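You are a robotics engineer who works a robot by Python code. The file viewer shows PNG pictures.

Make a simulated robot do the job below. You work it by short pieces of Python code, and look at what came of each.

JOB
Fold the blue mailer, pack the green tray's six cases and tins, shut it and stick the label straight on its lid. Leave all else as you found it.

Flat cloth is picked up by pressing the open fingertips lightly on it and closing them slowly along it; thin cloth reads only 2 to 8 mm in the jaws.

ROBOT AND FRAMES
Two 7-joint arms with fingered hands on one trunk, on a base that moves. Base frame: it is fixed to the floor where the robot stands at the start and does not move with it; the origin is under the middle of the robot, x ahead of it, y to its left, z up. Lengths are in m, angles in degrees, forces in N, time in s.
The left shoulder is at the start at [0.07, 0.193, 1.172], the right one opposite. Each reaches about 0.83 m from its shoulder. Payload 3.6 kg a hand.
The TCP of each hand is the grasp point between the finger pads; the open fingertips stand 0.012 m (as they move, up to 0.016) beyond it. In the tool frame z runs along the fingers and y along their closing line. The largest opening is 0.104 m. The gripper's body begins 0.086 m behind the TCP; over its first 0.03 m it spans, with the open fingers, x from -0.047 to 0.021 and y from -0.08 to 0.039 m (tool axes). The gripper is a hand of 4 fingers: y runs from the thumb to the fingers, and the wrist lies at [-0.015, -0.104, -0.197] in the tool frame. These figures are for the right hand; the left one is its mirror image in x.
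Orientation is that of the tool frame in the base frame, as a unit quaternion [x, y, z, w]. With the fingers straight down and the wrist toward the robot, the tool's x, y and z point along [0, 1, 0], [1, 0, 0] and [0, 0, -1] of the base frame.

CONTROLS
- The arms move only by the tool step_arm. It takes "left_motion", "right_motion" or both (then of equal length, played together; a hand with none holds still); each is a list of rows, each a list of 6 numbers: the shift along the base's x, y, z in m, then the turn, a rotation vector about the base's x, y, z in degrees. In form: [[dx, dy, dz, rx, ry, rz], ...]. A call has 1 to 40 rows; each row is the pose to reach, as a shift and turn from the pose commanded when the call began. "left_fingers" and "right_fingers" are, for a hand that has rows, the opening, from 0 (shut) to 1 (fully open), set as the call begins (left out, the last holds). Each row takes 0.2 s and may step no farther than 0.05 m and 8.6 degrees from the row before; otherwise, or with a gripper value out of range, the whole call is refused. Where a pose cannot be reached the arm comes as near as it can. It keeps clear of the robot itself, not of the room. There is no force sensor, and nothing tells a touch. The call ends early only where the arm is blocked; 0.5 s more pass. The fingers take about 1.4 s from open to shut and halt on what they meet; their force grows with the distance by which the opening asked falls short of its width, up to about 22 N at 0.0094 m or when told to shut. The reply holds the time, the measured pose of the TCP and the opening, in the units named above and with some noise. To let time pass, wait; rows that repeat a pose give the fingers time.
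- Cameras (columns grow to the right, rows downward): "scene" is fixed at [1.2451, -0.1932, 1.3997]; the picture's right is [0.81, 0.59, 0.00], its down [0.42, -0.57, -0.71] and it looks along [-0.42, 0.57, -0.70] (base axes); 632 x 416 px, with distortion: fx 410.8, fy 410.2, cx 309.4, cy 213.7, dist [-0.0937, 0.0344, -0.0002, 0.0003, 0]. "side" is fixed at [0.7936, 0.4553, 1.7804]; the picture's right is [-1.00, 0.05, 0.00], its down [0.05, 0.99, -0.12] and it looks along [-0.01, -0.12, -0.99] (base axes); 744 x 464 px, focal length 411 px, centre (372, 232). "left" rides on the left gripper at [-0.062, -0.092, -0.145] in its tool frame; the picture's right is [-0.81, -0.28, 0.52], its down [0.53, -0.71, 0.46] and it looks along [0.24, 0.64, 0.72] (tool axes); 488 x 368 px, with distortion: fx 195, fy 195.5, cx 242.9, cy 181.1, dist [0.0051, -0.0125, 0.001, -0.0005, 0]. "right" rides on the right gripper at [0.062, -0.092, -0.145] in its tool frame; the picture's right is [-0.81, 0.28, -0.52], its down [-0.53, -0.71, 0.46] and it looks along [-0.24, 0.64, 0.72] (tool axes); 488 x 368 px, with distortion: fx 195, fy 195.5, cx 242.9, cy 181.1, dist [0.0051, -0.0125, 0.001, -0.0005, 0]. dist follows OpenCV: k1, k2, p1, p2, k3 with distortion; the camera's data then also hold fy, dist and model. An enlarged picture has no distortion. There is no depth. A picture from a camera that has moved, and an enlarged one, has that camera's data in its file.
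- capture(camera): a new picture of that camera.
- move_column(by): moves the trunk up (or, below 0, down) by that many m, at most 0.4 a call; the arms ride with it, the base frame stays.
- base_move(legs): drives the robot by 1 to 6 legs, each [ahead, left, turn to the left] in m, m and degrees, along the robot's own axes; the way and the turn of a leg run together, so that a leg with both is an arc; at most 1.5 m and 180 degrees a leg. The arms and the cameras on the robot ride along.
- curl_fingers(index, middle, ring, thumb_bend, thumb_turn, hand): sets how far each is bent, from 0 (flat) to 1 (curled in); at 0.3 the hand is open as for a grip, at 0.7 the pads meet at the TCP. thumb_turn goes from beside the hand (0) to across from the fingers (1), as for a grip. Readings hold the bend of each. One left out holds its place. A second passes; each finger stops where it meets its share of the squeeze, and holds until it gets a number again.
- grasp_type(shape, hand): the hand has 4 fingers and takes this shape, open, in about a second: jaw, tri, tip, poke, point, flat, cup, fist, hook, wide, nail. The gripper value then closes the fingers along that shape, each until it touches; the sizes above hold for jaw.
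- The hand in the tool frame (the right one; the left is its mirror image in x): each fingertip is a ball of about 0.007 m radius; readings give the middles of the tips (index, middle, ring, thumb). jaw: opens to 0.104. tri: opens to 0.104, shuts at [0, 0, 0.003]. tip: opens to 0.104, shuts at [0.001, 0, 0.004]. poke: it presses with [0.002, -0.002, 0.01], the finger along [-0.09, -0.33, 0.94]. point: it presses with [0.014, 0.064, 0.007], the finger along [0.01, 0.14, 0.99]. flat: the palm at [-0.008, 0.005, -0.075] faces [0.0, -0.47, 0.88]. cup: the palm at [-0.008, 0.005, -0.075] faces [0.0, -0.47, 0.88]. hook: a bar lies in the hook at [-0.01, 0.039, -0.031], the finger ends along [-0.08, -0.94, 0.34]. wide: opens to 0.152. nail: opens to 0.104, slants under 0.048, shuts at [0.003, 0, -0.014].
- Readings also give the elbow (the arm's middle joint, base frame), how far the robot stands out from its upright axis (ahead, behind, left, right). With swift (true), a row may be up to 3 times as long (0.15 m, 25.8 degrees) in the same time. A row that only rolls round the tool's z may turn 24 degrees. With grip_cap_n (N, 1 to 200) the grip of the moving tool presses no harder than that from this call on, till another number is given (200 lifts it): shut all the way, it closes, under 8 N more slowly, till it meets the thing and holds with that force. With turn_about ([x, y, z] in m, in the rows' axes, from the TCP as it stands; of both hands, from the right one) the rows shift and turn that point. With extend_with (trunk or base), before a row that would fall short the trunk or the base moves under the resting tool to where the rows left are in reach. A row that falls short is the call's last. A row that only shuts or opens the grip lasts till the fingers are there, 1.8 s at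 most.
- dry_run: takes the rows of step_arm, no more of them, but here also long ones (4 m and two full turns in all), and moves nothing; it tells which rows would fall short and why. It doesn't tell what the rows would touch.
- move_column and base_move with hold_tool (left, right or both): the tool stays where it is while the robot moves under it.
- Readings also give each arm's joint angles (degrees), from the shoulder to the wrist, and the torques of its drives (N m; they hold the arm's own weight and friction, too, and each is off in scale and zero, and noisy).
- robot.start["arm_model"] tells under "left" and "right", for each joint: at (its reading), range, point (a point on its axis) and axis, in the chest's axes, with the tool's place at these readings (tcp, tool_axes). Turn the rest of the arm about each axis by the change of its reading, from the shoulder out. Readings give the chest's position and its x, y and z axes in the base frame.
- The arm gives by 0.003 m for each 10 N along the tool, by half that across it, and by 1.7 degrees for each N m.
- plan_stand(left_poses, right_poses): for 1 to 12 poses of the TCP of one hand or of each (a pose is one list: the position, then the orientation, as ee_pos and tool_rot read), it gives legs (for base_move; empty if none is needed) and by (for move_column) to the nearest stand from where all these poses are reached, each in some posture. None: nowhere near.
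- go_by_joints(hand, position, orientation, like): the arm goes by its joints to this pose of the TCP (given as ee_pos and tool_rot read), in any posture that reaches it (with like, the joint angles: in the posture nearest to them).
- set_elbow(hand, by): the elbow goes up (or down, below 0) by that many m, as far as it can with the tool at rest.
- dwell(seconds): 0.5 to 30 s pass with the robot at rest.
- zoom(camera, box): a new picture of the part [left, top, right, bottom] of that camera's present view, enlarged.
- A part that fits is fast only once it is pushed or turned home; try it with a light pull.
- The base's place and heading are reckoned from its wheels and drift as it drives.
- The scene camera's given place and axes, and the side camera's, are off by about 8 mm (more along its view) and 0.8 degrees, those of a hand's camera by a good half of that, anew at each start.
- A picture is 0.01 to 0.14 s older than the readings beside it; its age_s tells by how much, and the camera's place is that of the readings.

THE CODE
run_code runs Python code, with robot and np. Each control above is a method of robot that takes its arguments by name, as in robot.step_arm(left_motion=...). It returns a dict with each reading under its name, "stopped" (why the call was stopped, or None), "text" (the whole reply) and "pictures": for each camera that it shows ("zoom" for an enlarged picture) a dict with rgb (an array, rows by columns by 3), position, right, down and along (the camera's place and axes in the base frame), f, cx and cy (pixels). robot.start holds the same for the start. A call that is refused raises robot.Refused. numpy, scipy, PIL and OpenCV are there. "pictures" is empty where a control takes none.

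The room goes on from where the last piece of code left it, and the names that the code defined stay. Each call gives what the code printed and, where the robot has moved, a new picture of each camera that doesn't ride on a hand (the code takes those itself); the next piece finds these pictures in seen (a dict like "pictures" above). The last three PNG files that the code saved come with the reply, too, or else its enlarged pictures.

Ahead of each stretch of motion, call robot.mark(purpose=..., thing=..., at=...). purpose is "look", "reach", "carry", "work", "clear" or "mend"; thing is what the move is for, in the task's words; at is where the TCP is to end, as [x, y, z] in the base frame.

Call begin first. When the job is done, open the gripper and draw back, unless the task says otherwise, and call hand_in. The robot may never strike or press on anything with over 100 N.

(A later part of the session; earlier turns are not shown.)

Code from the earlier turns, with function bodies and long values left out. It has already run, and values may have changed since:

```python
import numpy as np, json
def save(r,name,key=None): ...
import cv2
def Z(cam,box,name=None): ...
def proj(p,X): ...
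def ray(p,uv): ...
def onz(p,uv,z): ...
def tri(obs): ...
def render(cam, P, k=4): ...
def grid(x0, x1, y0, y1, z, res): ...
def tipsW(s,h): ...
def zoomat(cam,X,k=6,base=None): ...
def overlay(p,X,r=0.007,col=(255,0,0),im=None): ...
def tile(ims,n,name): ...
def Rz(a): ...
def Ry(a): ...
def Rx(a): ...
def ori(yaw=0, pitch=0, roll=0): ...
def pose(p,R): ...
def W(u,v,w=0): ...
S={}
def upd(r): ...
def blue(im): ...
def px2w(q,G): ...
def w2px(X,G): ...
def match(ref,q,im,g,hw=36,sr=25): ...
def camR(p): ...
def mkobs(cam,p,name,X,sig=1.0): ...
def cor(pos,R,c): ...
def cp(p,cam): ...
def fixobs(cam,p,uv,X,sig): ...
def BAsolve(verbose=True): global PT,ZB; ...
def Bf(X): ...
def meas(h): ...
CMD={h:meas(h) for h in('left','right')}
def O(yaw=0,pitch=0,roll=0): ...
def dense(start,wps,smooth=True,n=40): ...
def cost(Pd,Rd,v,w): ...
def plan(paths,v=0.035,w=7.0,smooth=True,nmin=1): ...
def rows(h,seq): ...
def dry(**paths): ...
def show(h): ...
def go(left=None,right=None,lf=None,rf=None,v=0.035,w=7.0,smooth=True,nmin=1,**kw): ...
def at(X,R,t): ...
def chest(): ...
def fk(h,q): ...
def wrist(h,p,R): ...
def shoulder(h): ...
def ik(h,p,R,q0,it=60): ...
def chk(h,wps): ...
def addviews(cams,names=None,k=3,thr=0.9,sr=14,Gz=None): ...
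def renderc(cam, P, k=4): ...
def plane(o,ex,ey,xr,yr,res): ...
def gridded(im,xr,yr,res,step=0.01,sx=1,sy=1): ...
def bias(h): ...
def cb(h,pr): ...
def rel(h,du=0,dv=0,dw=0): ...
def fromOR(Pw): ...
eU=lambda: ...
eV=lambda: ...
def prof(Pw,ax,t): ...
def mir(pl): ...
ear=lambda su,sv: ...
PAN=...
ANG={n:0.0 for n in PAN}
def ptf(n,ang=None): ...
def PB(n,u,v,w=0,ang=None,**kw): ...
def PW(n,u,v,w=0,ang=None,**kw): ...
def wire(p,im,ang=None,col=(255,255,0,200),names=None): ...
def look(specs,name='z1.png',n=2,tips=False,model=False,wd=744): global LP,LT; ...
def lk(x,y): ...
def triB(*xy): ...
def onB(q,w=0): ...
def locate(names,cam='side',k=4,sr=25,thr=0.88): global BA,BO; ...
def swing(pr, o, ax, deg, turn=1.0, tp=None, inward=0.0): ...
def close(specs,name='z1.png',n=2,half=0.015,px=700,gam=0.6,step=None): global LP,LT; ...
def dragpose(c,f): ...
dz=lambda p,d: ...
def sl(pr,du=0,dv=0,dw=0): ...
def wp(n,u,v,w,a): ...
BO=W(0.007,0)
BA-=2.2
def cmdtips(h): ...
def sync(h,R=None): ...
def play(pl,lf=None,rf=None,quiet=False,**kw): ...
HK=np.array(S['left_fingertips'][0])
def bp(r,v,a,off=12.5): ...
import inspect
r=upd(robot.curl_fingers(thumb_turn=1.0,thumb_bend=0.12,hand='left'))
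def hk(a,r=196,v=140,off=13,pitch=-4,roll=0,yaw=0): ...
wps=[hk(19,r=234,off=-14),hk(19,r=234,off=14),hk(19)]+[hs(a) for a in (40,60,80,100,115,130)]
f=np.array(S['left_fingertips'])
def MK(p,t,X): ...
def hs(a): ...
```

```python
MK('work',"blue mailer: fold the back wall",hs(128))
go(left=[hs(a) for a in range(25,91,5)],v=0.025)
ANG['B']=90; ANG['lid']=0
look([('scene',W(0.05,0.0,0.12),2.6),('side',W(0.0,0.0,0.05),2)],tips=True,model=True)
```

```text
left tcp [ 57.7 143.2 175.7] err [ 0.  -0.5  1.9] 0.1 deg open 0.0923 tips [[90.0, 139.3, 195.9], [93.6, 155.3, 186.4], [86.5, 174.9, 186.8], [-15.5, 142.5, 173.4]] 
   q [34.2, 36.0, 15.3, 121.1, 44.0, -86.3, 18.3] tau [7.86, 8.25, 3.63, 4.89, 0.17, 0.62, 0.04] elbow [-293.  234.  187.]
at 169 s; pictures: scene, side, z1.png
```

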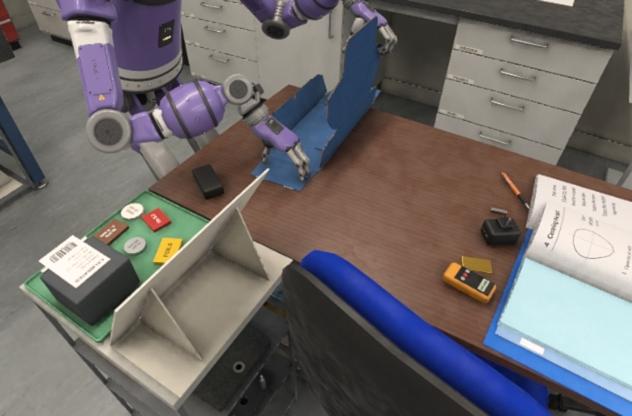

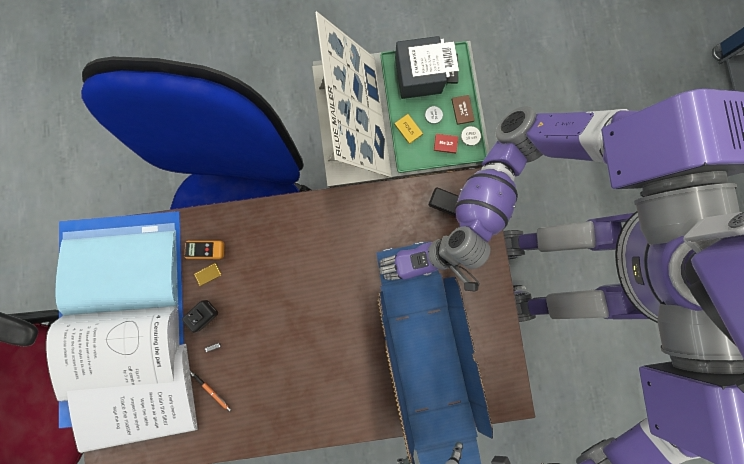

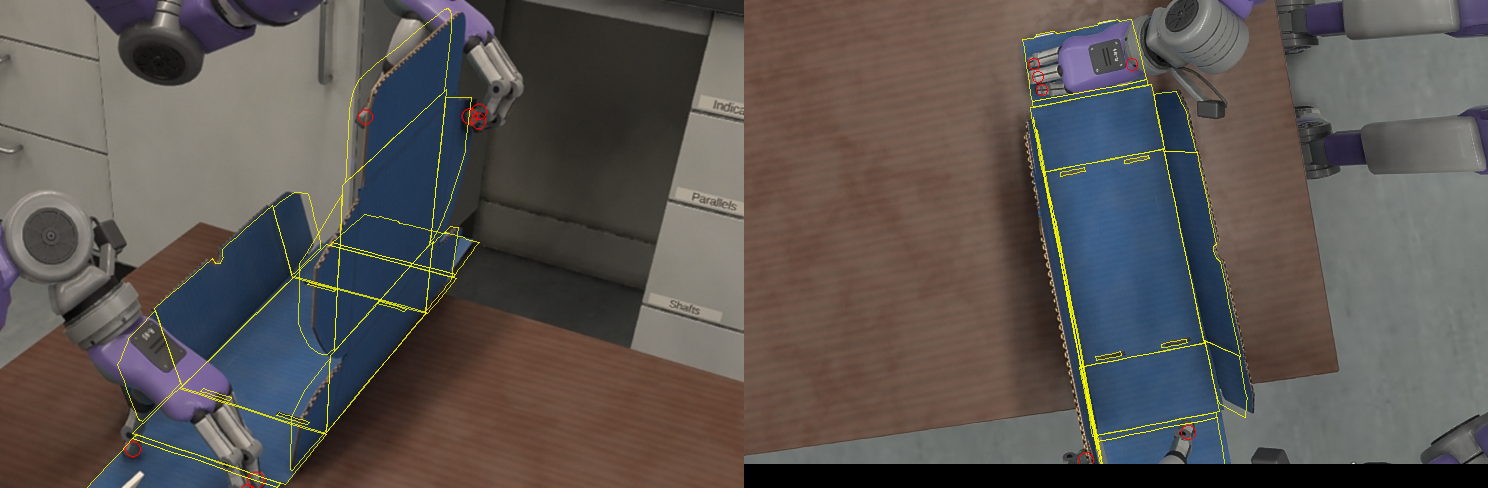

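```python
go(left=[hs(a) for a in range(95,126,5)],v=0.025)
ANG['B']=120; ANG['lid']=2
look([('scene',W(0.0,0.0,0.12),2.6),('side',W(0.0,0.0,0.05),2)],tips=True,model=True)
```

```text
left tcp [-60.4 139.9 146.8] err [-2.  -0.6 -0.2] 0.3 deg open 0.092 tips [[-27.2, 139.8, 165.9], [-23.6, 152.7, 152.7], [-28.9, 172.4, 149.8], [-133.6, 141.0, 149.4]] 
   q [11.1, 26.9, 36.5, 133.3, 59.6, -87.4, 13.0] tau [2.21, 7.15, 3.24, 4.64, 0.38, 0.41, 0.08] elbow [-408.  207.  165.]
at 173 s; pictures: scene, side, z1.png
```

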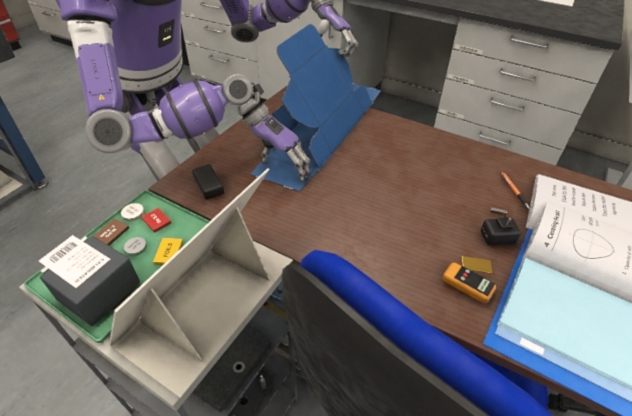

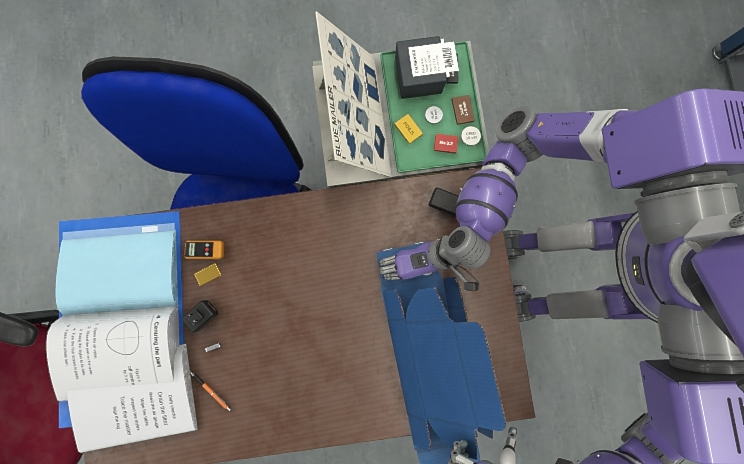

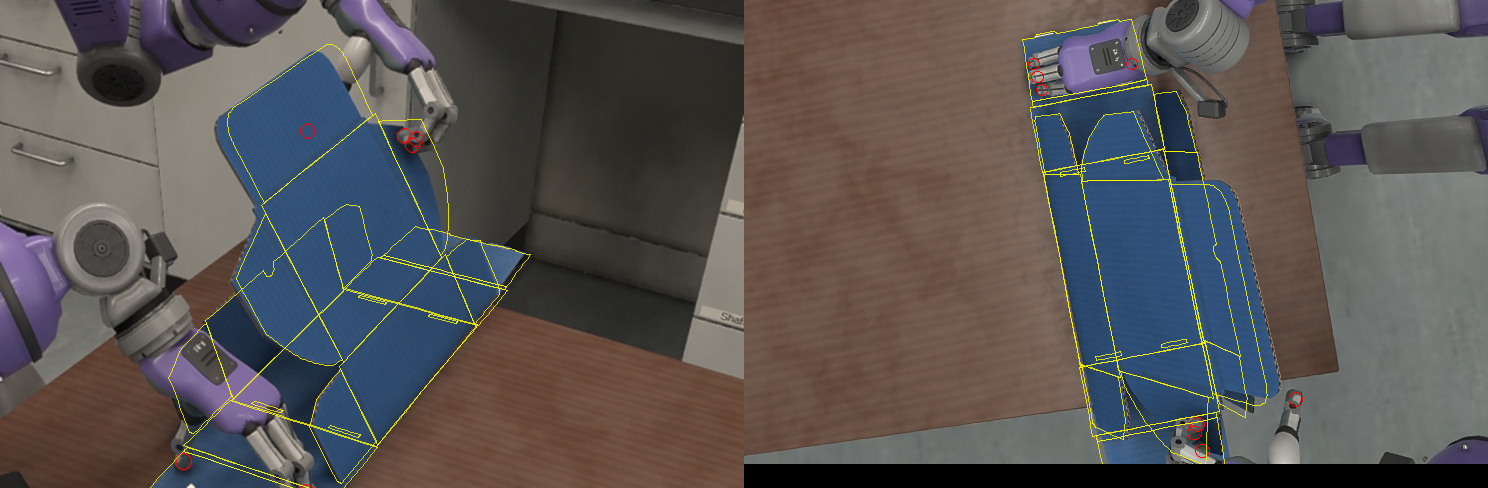

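```python
go(left=[hs(a) for a in (129,133,137)],v=0.02)
ANG['B']=128; ANG['lid']=8; ANG['dL']=15
look([('scene',W(0.0,0.0,0.1),3.2),('side',W(0.0,0.0,0.05),2.6)],tips=True,model=True)
```

```text
left tcp [-92.3 140.3 123.7] err [-1.2  0.1  1.4] 0.5 deg open 0.0921 tips [[-59.0, 140.6, 142.6], [-55.5, 153.1, 129.0], [-60.7, 172.7, 125.5], [-165.5, 141.7, 126.8]] 
   q [3.7, 21.5, 40.0, 134.5, 62.0, -84.4, 7.3] tau [1.1, 6.11, 2.77, 5.42, 0.35, 0.48, 0.06] elbow [-449.  189.  163.]
at 177 s; pictures: scene, side, z1.png
```

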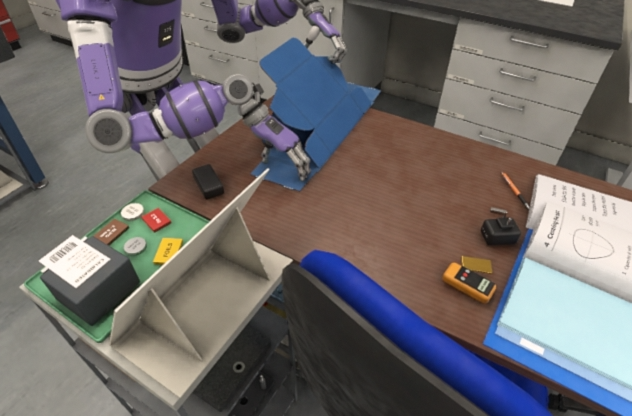

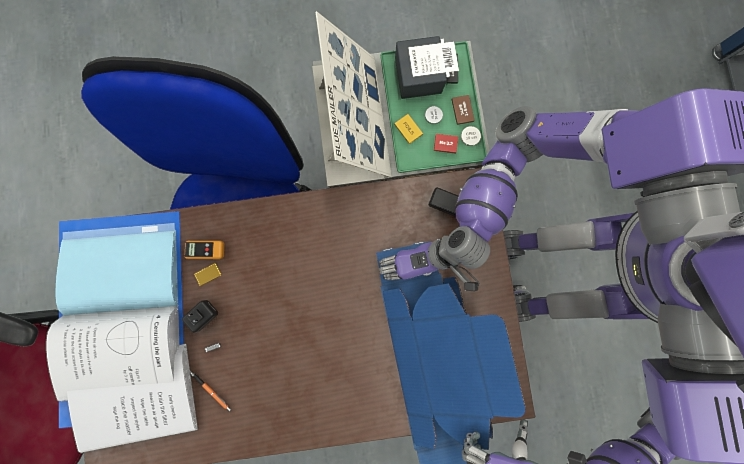

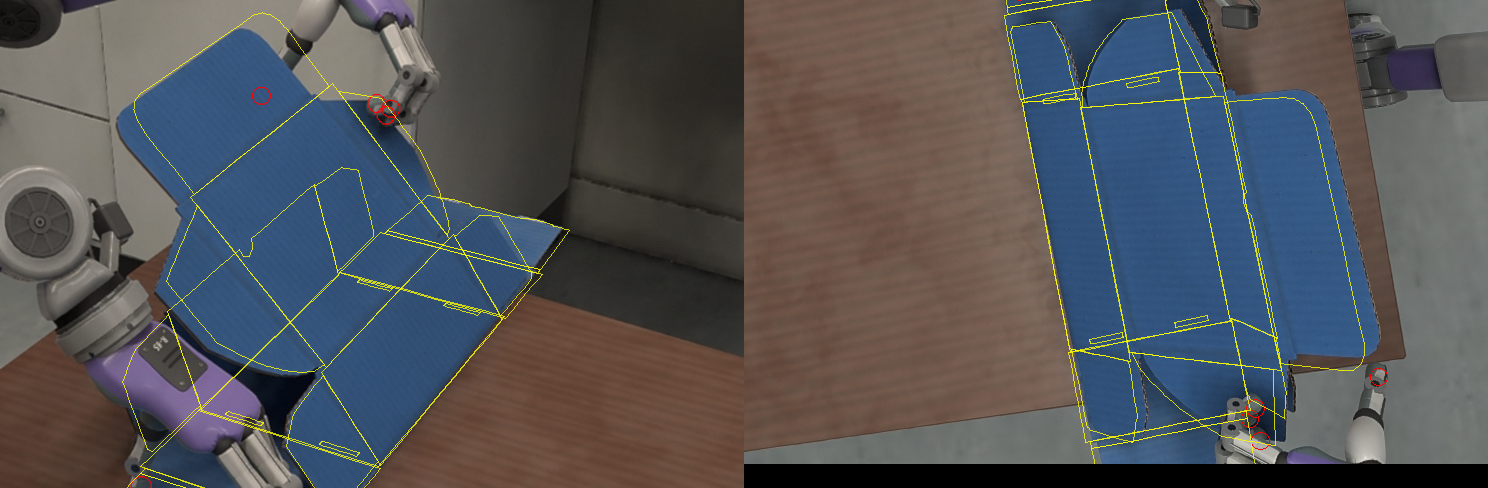

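```python
endp=hk(64,v=215,r=185,pitch=6,roll=-6,yaw=-10)
MK('clear',"blue mailer: let the back wall spring back",endp)
go(left=[hs(a) for a in range(130,69,-10)]+[hk(64,v=150,pitch=8,roll=-5),hk(63,v=185,r=192,pitch=8,roll=-5,yaw=-5),endp],v=0.04)
im=locate(['slot1','slot2','slot3','slot4','inL1','inL2','inR1','inR2','outL','outR'],sr=20)
ANG['B']=68; ANG['lid']=2; ANG['dL']=10
look([('scene',W(0.05,0.0,0.12),2.6),('side',W(0.0,0.0,0.05),2)],tips=True,model=True); print(BO,BA)
```

```text
left tcp [135.6 226.1 139.1] err [-3.8 -0.1  0.2] 0.3 deg open 0.0921 tips [[165.6, 215.2, 160.3], [172.6, 230.5, 151.9], [169.6, 251.4, 154.7], [63.5, 238.2, 135.1]] 
   q [45.7, 43.2, 7.9, 91.2, 53.7, -72.2, -8.0] tau [9.41, 9.27, 5.0, 5.77, 0.14, 0.84, 0.09] elbow [-253.  258.  226.]
7 pts shift [-2.4  0.3] turn 0.84 res 4.3
[0.6811 0.6645 0.7419] 8.690437054026631
at 186 s; pictures: scene, side, z1.png
```

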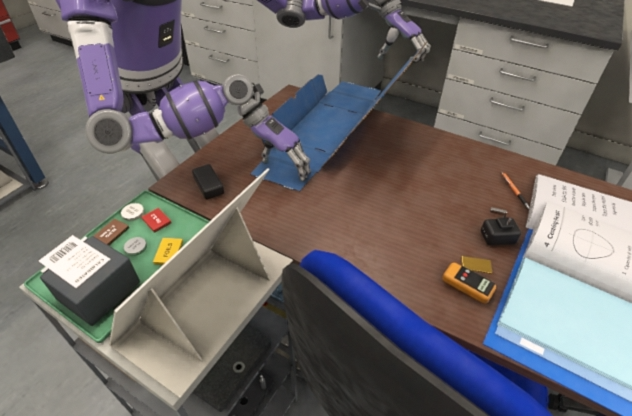

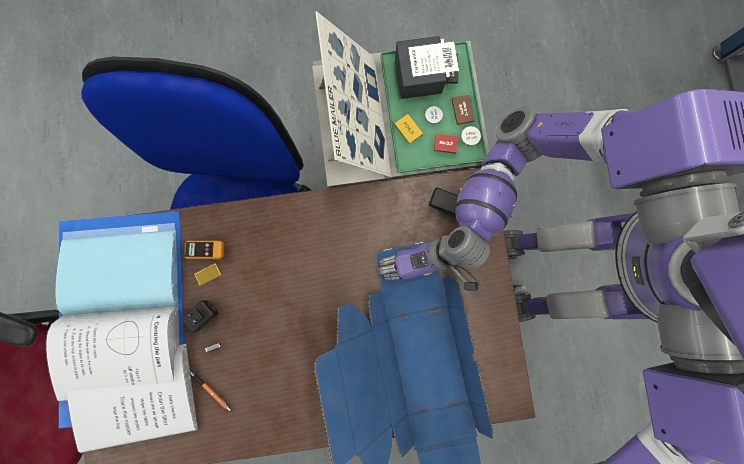

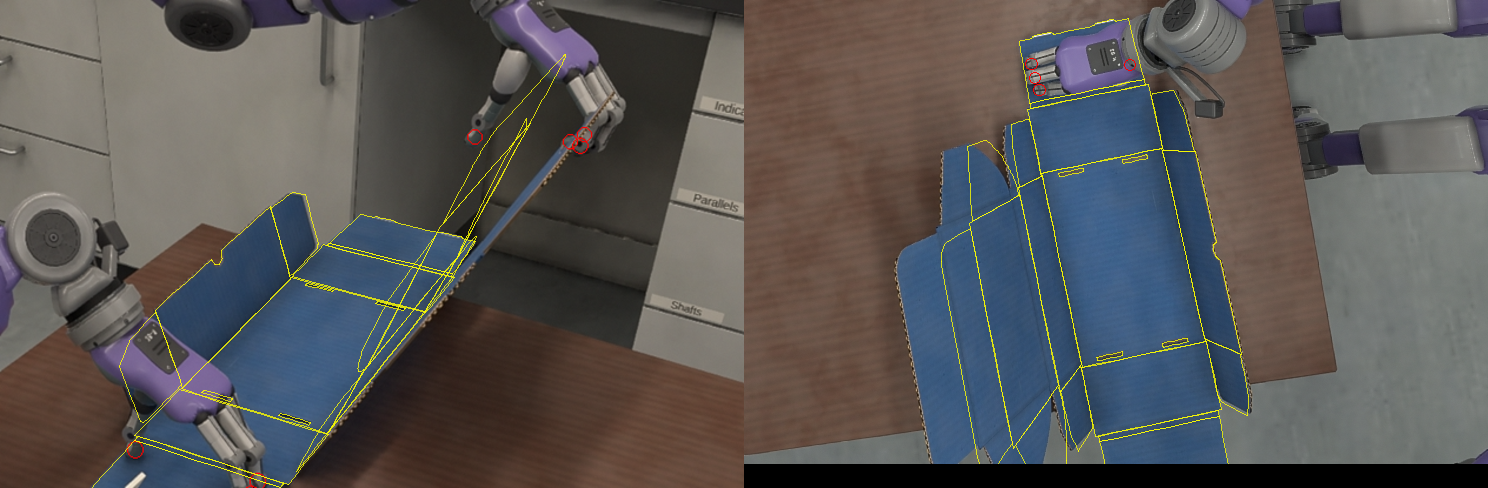

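```python
from scipy.optimize import minimize
from scipy import ndimage as ndi
def sil(p,shape,ss=1):
    m=np.zeros(shape,np.uint8)
    for n,(par,o,ax,poly) in PAN.items():
        for wv in (0,-2.5):
            q=proj(p,np.array([PW(n,u,v,wv) for u,v in poly]))
            cv2.fillPoly(m,[np.round((q-0.5)*16).astype(np.int32)],255,lineType=cv2.LINE_AA,shift=4)
    return m/255.
ANG['B']=61; ANG['lid']=-2
look([('scene',W(0.1,0.0,0.1),3.0),('side',W(0.1,0.0,0.05),2.6),('side',W(0.0,0.14,0.0),5),('side',W(0.0,-0.14,0.0),5)],tips=False,model=True); print(BO,BA)
```

```text
[0.6811 0.6645 0.7419] 8.690437054026631
at 189 s; pictures: z1.png
```

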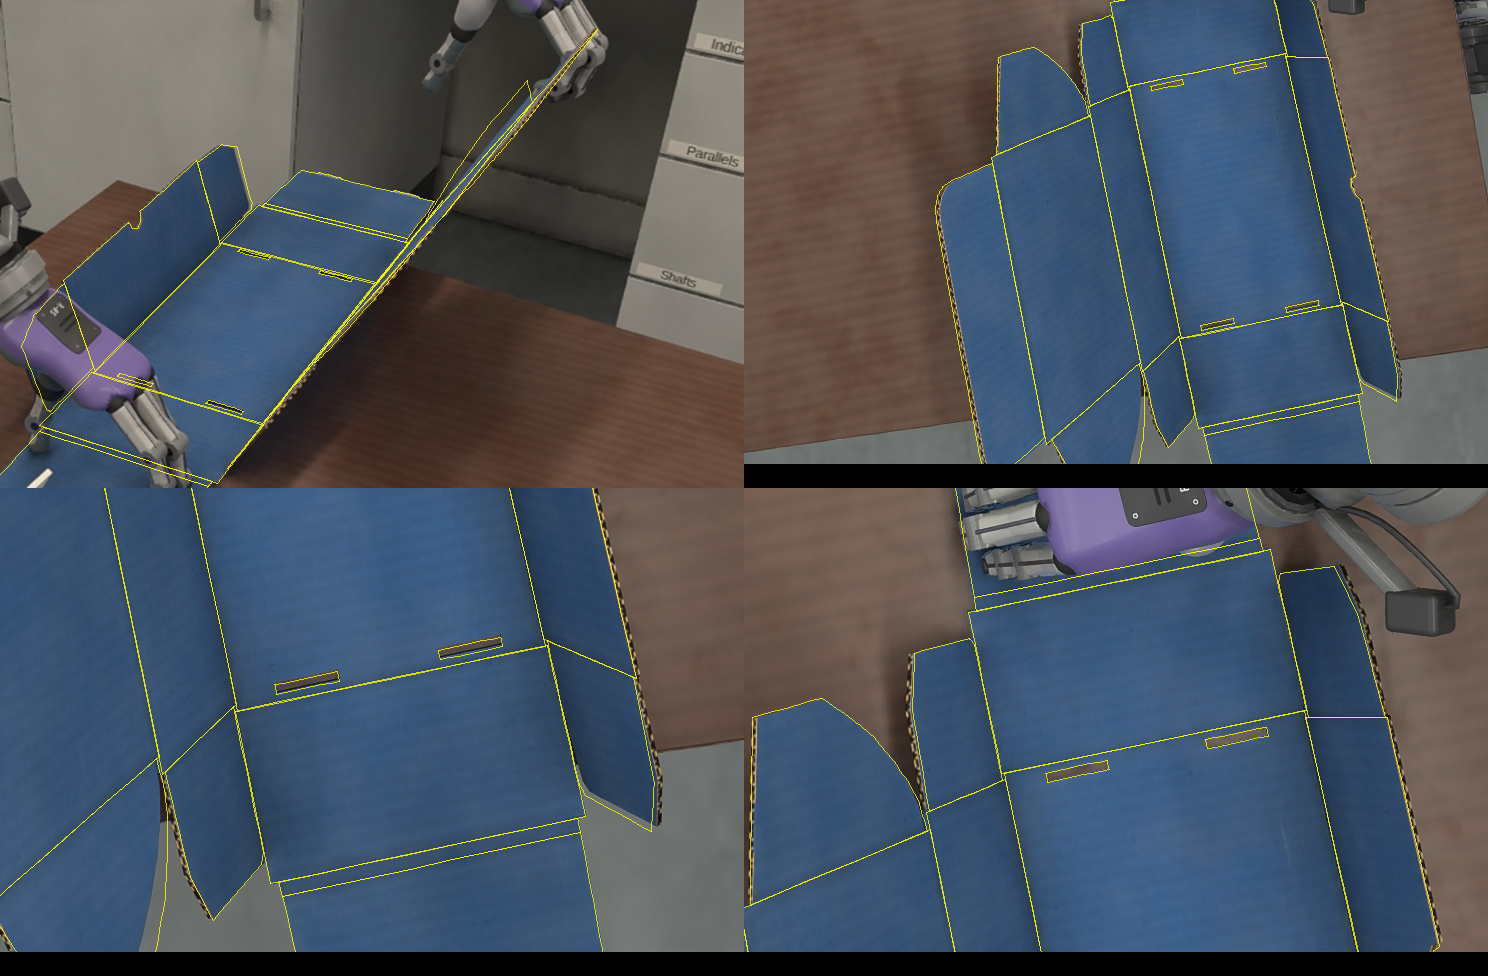

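```python
ANG['dL']=0; ANG['eFL']=7
MK('reach',"blue mailer: back-left ear",PW('eBL',76.2+50,114.8+58,-15))
r=upd(robot.grasp_type(shape='point',hand='left')); print(S['time'],S['left_bend'],S['left_fingertips'])
r=upd(robot.dwell(seconds=0.5)); print(S['time'],S['left_bend'],S['left_fingertips'])
look([('scene',meas('left')[0]+np.array([0,0,0.03]),6.0),('left',None,1)],tips=True)
```

```text
191.0 [0.26, 0.98, 0.97, 0.98, 0.58] [[-0.0143, 0.0663, -0.0024], [0.0103, -0.0065, -0.0549], [0.025, -0.0116, -0.0585], [-0.0181, 0.0325, -0.0273]]
191.6 [0.29, 1.0, 1.0, 0.99, 0.87] [[-0.0138, 0.0619, -0.0003], [0.0096, -0.0069, -0.057], [0.0248, -0.0103, -0.063], [-0.0184, 0.0318, -0.0271]]
at 192 s; pictures: scene, side, z1.png
```

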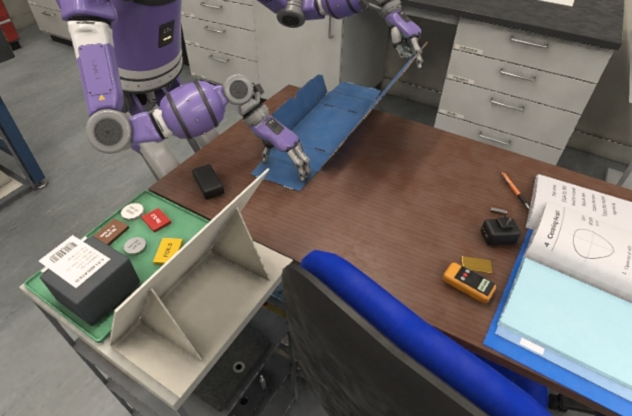

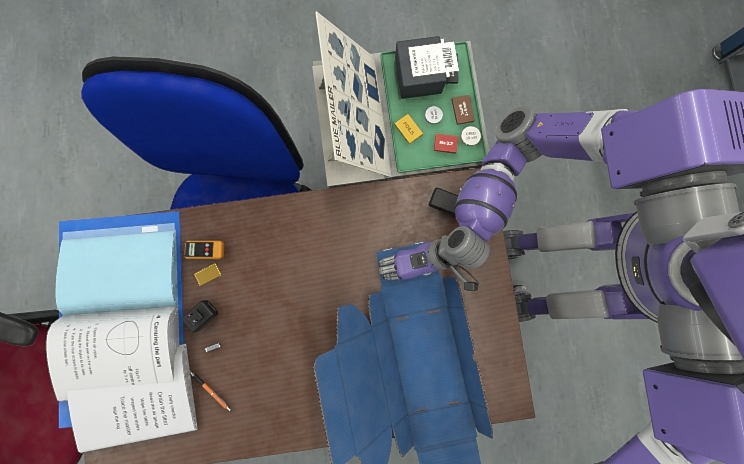

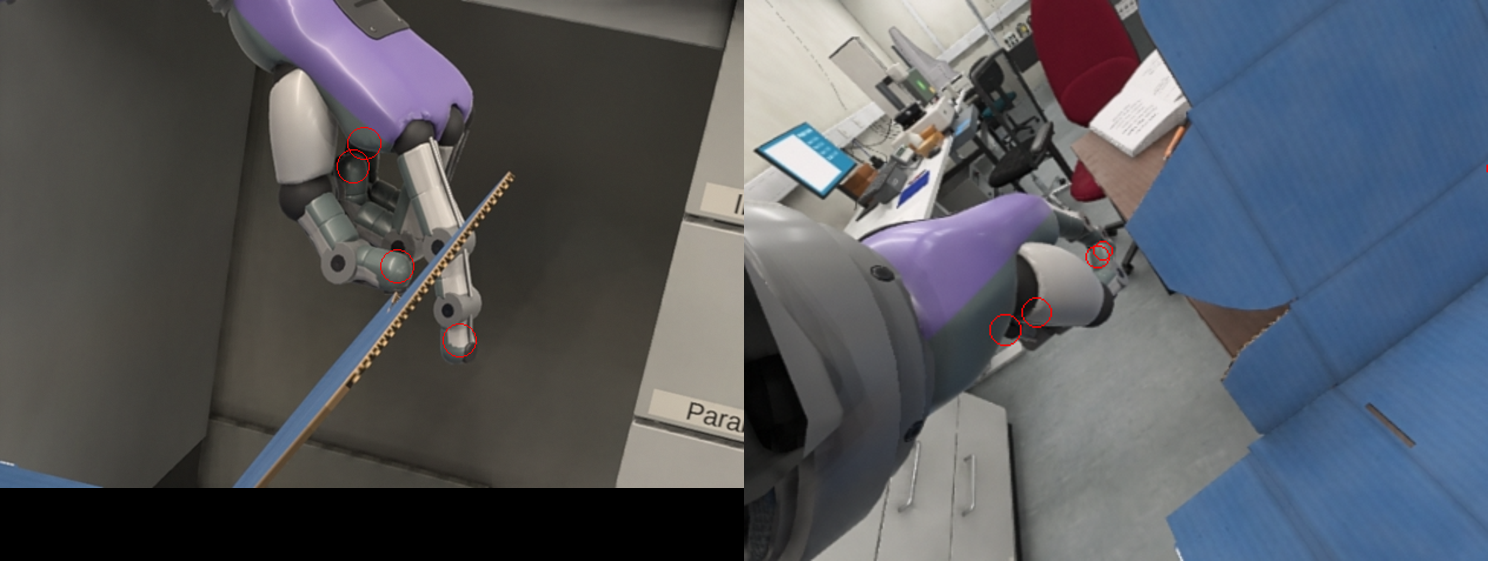

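```python
PT={'left':np.array([-0.0138,0.0619,0.0]),'right':np.array([0.0138,0.0619,0.0])}
PD={'left':np.array([-0.01,0.14,0.99]),'right':np.array([0.01,0.14,0.99])}
from matplotlib.path import Path as MPath
```

```text
Traceback (most recent call last):
  File "code79", line 3, in <module>
    from matplotlib.path import Path as MPath
ModuleNotFoundError: No module named 'matplotlib'
at 192 s; pictures: none, as the robot has not moved
```

```python
PT={'left':np.array([-0.0138,0.0619,0.0]),'right':np.array([0.0138,0.0619,0.0])}
PD={'left':np.array([-0.01,0.14,0.99]),'right':np.array([0.01,0.14,0.99])}
def pdist(n,X,**kw):
    # distance (m) of world points X from panel n (its mid-plane), and their flat coordinates (mm)
    R,t=ptf(n,{**ANG,**kw}); Q=((np.atleast_2d(Bf(X))-t)@R)*1000; poly=np.array(PAN[n][3],np.float32)
    d2=np.array([max(0,-cv2.pointPolygonTest(poly,(float(q[0]),float(q[1])),True)) for q in Q])
    return np.hypot(d2,Q[:,2]+1.25)/1000,Q
def earpose(n,phi,l,h,R,hand,rest,flex=1.0,gap=0.0):
    wall=n[1]; su=1 if wall=='B' else -1; sv=1 if n[2]=='L' else -1
    a=rest+flex*58*0.326*(0.65+0.35*phi/130)*np.cos(np.radians(phi))*1.1*min(1,max(phi,0)/8)
    kw={wall:a,n:phi}; d=R@PD[hand]
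    for off in np.arange(7,45,0.25):
        X=PW(n,su*(76.2+h),sv*(114.8+l),-2.5-off,**kw); rod=X-np.outer(np.arange(0,0.05,0.002),d)
        ds,Q=pdist(n,rod,**kw)
        if ds.min()>=0.0075+0.00125+gap and (Q[ds.argmin(),2]<0): break
    return at(X,R,PT[hand]),a,Q[ds.argmin()]
RL=O(-45,0)
for n,rest in (('eBL',61),('eFL',72)):
    for phi,l,h in ((0,60,50),(10,60,50),(25,58,51),(45,56,52),(70,54,53),(90,52,54),(110,50,54),(128,50,54)):
        ps,a,q=earpose(n,phi,l,h,RL,'left',rest); print(n,phi,'wall %.0f'%a,(Bf(ps[0]+ps[1]@PT['left'])*1000).round(1),'contact',q.round())
        if phi in (0,128): chk('left',[ps])
AR=(W(-0.004,-0.03,0.0035),O(4,1.3)); chk('right',[AR])
```

```text
eBL 0 wall 61 [120.7 174.8  31.4] contact [149. 178.  -9.]
left [ 87. 228.  31.] d 0.506 q [ 41.  45.   2.  77.  72. -72. -54.] e 0.0000 elbow [-262.  266.  221.] wrist [ 24. 312. 228.]
eBL 10 wall 75 [ 94.1 176.6  45.9] contact [147. 178. -10.]
eBL 25 wall 75 [ 78.8 173.5  51.1] contact [146. 178. -10.]
eBL 45 wall 72 [ 62.8 163.3  57.7] contact [147. 178. -10.]
eBL 70 wall 67 [ 53.4 142.8  66.2] contact [145. 177. -10.]
eBL 90 wall 61 [ 56.9 123.9  71.3] contact [130. 167. -10.]
eBL 110 wall 54 [ 67.1 106.3  72. ] contact [130. 165. -10.]
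eBL 128 wall 48 [78.5 91.2 69.2] contact [130. 165. -10.]
left [ 45. 145.  69.] d 0.418 q [ 31.  44.   4. 103.  66. -74. -33.] e 0.0000 elbow [-300.  269.  210.] wrist [-18. 229. 266.]
eFL 0 wall 72 [-104.4  174.8   42.3] contact [-146.  177.  -10.]
left [-138.  228.   42.] d 0.359 q [-12.  34.  40. 118.  78. -73. -54.] e 0.0000 elbow [-486.  258.  227.] wrist [-201.  312.  239.]
eFL 10 wall 86 [-78.4 175.5  48.9] contact [-126.  175.  -10.]
eFL 25 wall 86 [-63.8 171.1  51. ] contact [-127.  173.  -10.]
eFL 45 wall 83 [-49.3 160.9  54.4] contact [-128.  171.  -10.]
eFL 70 wall 78 [-40.7 141.9  60.7] contact [-129.  169.  -10.]
eFL 90 wall 72 [-43.4 123.9  66.3] contact [-130.  167.  -10.]
eFL 110 wall 65 [-53.4 106.1  68.9] contact [-130.  165.  -10.]
eFL 128 wall 59 [-65.1  91.2  68.3] contact [-130.  165.  -10.]
left [-99. 145.  68.] d 0.312 q [ -4.  39.  27. 129.  67. -72. -34.] e 0.0001 elbow [-445.  269.  217.] wrist [-162.  229.  265.]
right [ -4. -30.   3.] d 0.461 q [ 53.  -3. -64.  92. -10. -83.  57.] e 0.0001 elbow [-252. -302.  153.] wrist [-111.  -53.  198.]
at 192 s; pictures: none, as the robot has not moved
```

```python
RL=O(-50,0)
EARP=((0,59,52),(10,59,52),(25,58,52),(45,56,52),(70,54,53),(90,52,54),(110,50,54),(120,50,54),(128,50,54))
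p0,_,_=earpose('eBL',0,59,52,RL,'left',61,gap=0.005)
MK('reach',"blue mailer: hold the base, finger behind the back-left ear",p0)
AR=(W(-0.004,-0.03,0.0025),O(4,1.3))
Rn=CMD['right'][1]
go(left=[at(W(0.165,0.222,0.09),O(-35,2,-2),PT['left']),sl(p0,0.008,0.03,0.008),sl(p0,0.002,0.012,0),p0],
   right=[(W(0,-0.222,0.024),Rn),(W(-0.002,-0.19,0.032),Rn),(W(-0.004,-0.06,0.032),AR[1]),(W(-0.004,-0.03,0.022),AR[1]),AR],rf=0.85,v=0.035)
look([('scene',W(0.05,0.1,0.06),4.0),('side',W(0.05,0.1,0.05),3.5),('left',W(0.1,0.17,0.05),2.5),('right',None,1)],tips=True,model=True)
```

```text
left tcp [ 98.5 228.2  30.8] err [ 1.7 -1.9  0.1] 0.2 deg open 0.0 tips [[127.7, 171.9, 31.2], [101.3, 239.8, 87.8], [110.7, 252.2, 93.8], [104.7, 192.1, 58.0]] 
   q [47.1, 43.4, 0.2, 70.3, 72.6, -75.4, -61.1] tau [9.22, 9.23, 4.5, 5.74, 0.7, 0.11, 0.08] elbow [-238.  257.  225.]
right tcp [ -2.9 -28.8  10.2] err [1.1 1.2 7.7] 0.6 deg open 0.0883 tips [[48.9, -19.7, 7.1], [49.5, -37.6, 9.0], [51.0, -52.4, 11.7], [-56.4, -36.2, 7.0]] 
   q [57.0, -2.1, -68.1, 91.4, -6.9, -85.3, 60.5] tau [1.7, -3.29, 0.68, 2.79, 1.29, 0.23, 0.02] elbow [-233. -307.  165.]
at 194 s; pictures: scene, side, z1.png
```

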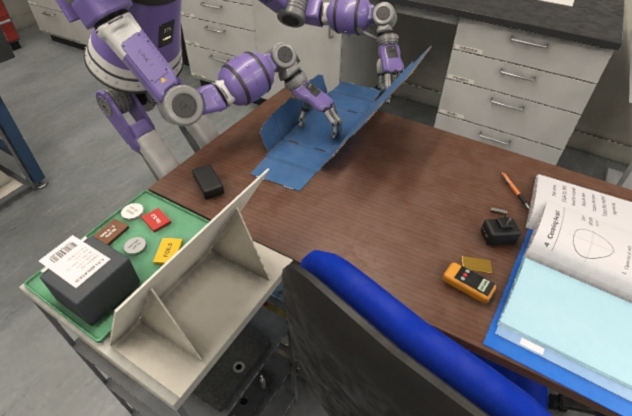

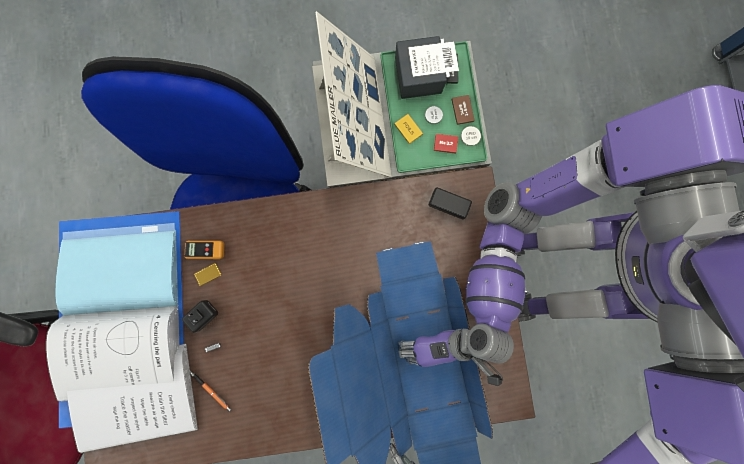

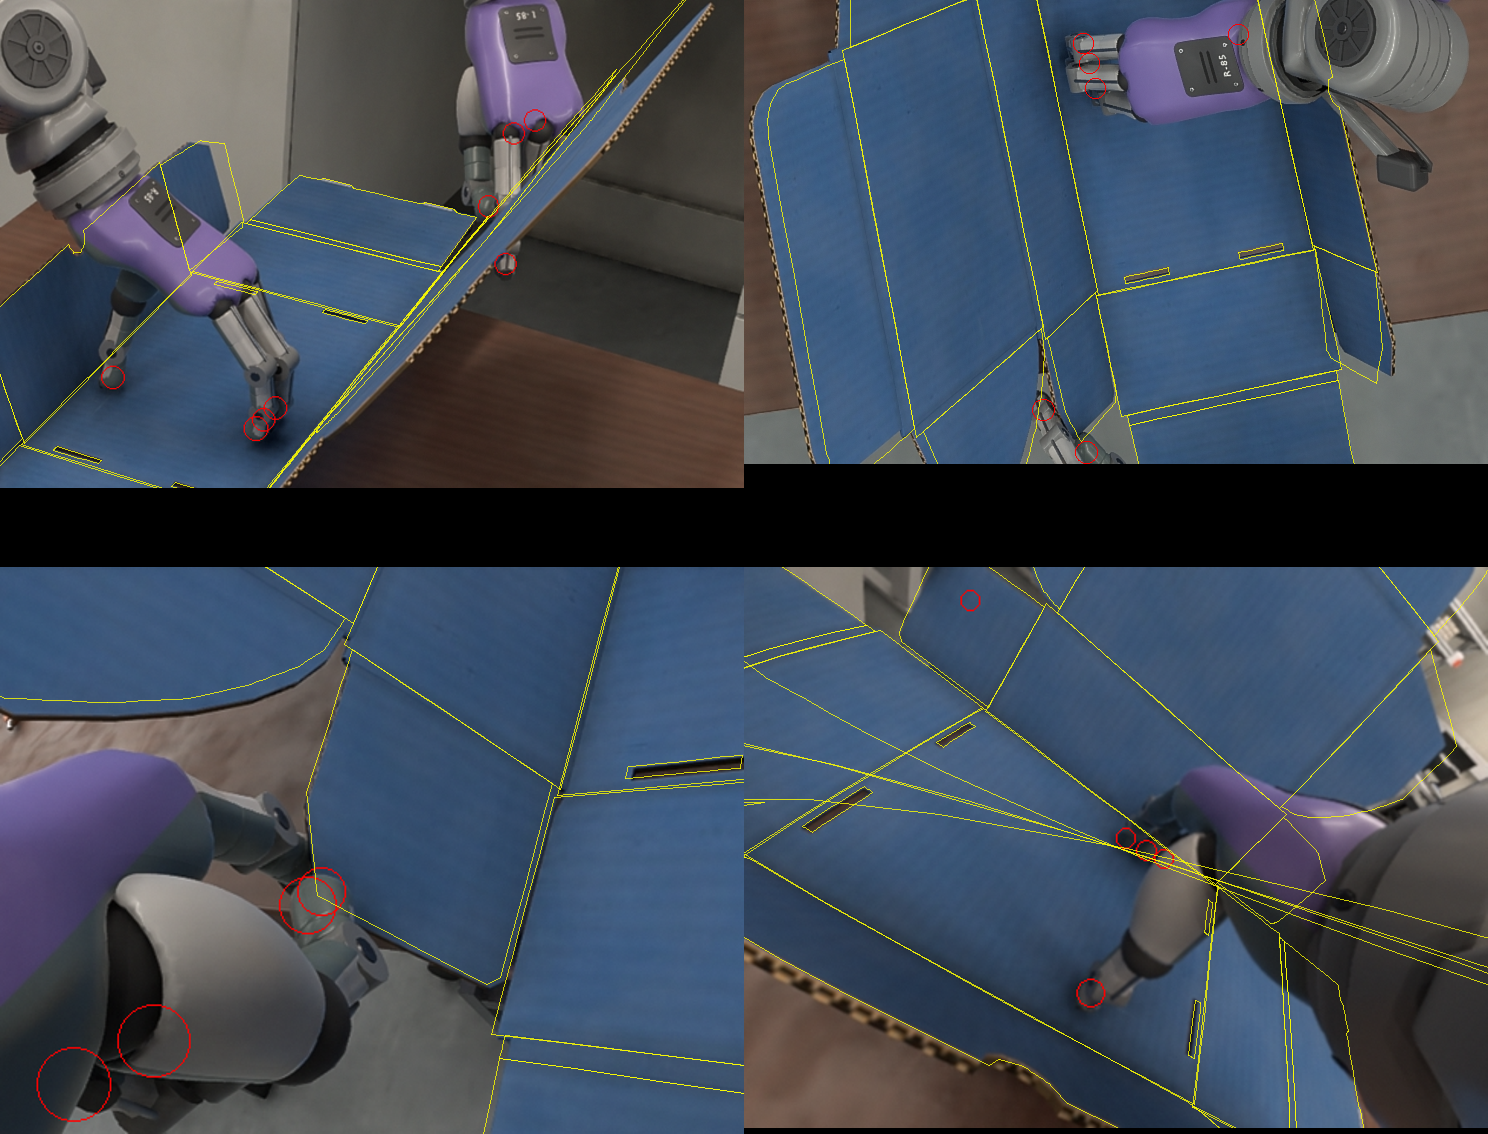

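```python
ANG['eFL']=0
EP=[earpose('eBL',ph,l,h,RL,'left',60) for ph,l,h in EARP]
MK('work',"blue mailer: fold the back-left ear in",EP[-1][0])
go(left=[e[0] for e in EP[1:6]],v=0.018)
ANG['eBL']=90; ANG['B']=62
look([('scene',W(0.05,0.1,0.06),4.0),('side',W(0.05,0.1,0.05),4),('left',W(0.06,0.12,0.05),2),('right',W(0.06,0.12,0.05),2)],tips=True,model=True)
```

```text
left tcp [ 30.  185.7  71.1] err [ 1.   5.5 -0.6] 1.5 deg open 0.0962 tips [[61.7, 135.4, 69.8], [32.3, 197.6, 128.0], [41.5, 210.3, 134.0], [37.1, 149.9, 98.5]] 
   q [27.7, 45.9, 10.8, 99.8, 72.4, -76.8, -43.2] tau [6.9, 5.38, 0.88, 8.82, 3.54, -0.45, -0.07] elbow [-310.  276.  216.]
at 196 s; pictures: scene, side, z1.png
```

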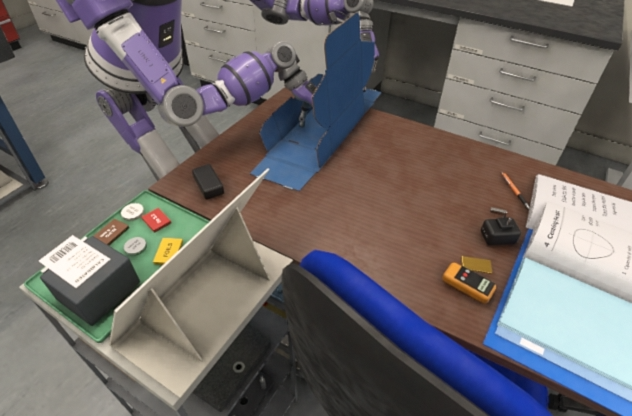

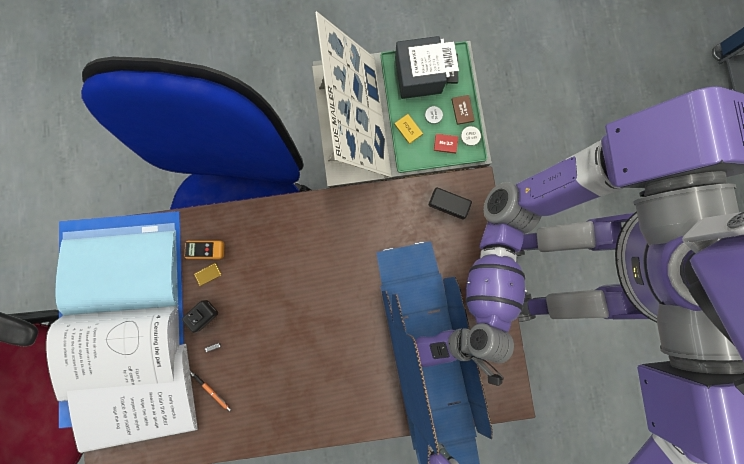

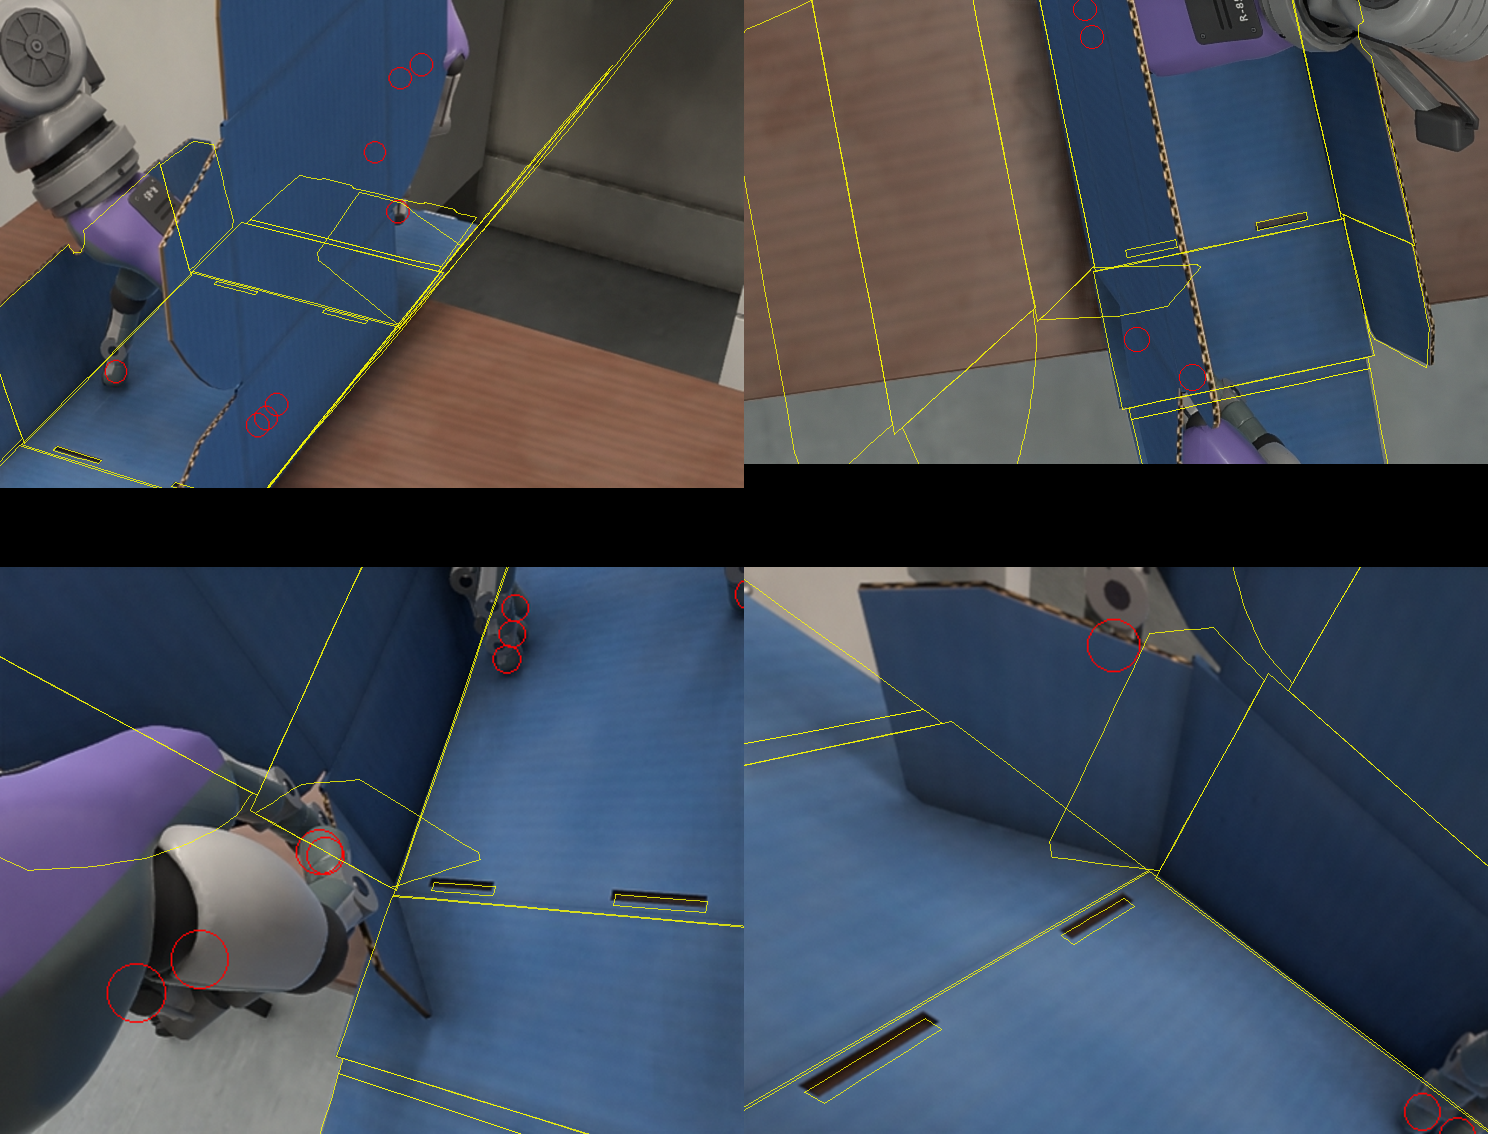

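```python
ANG['eBL']=45; ANG['B']=94; ANG['lid']=4
look([('scene',W(0.05,0.0,0.12),2.6),('side',W(0.05,0.1,0.05),4),('left',W(0.06,0.14,0.03),2.5),('right',W(0.06,0.14,0.04),2.5)],tips=True,model=True)
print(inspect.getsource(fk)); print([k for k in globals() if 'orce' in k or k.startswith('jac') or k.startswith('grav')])
```

```text
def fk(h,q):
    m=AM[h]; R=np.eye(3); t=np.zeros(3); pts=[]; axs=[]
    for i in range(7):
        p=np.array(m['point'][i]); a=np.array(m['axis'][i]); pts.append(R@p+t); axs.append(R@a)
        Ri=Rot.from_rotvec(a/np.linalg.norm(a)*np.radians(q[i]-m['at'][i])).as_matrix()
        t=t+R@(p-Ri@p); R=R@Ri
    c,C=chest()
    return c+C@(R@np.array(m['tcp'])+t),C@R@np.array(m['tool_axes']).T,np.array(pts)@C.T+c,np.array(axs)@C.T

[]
at 196 s; pictures: z1.png
```

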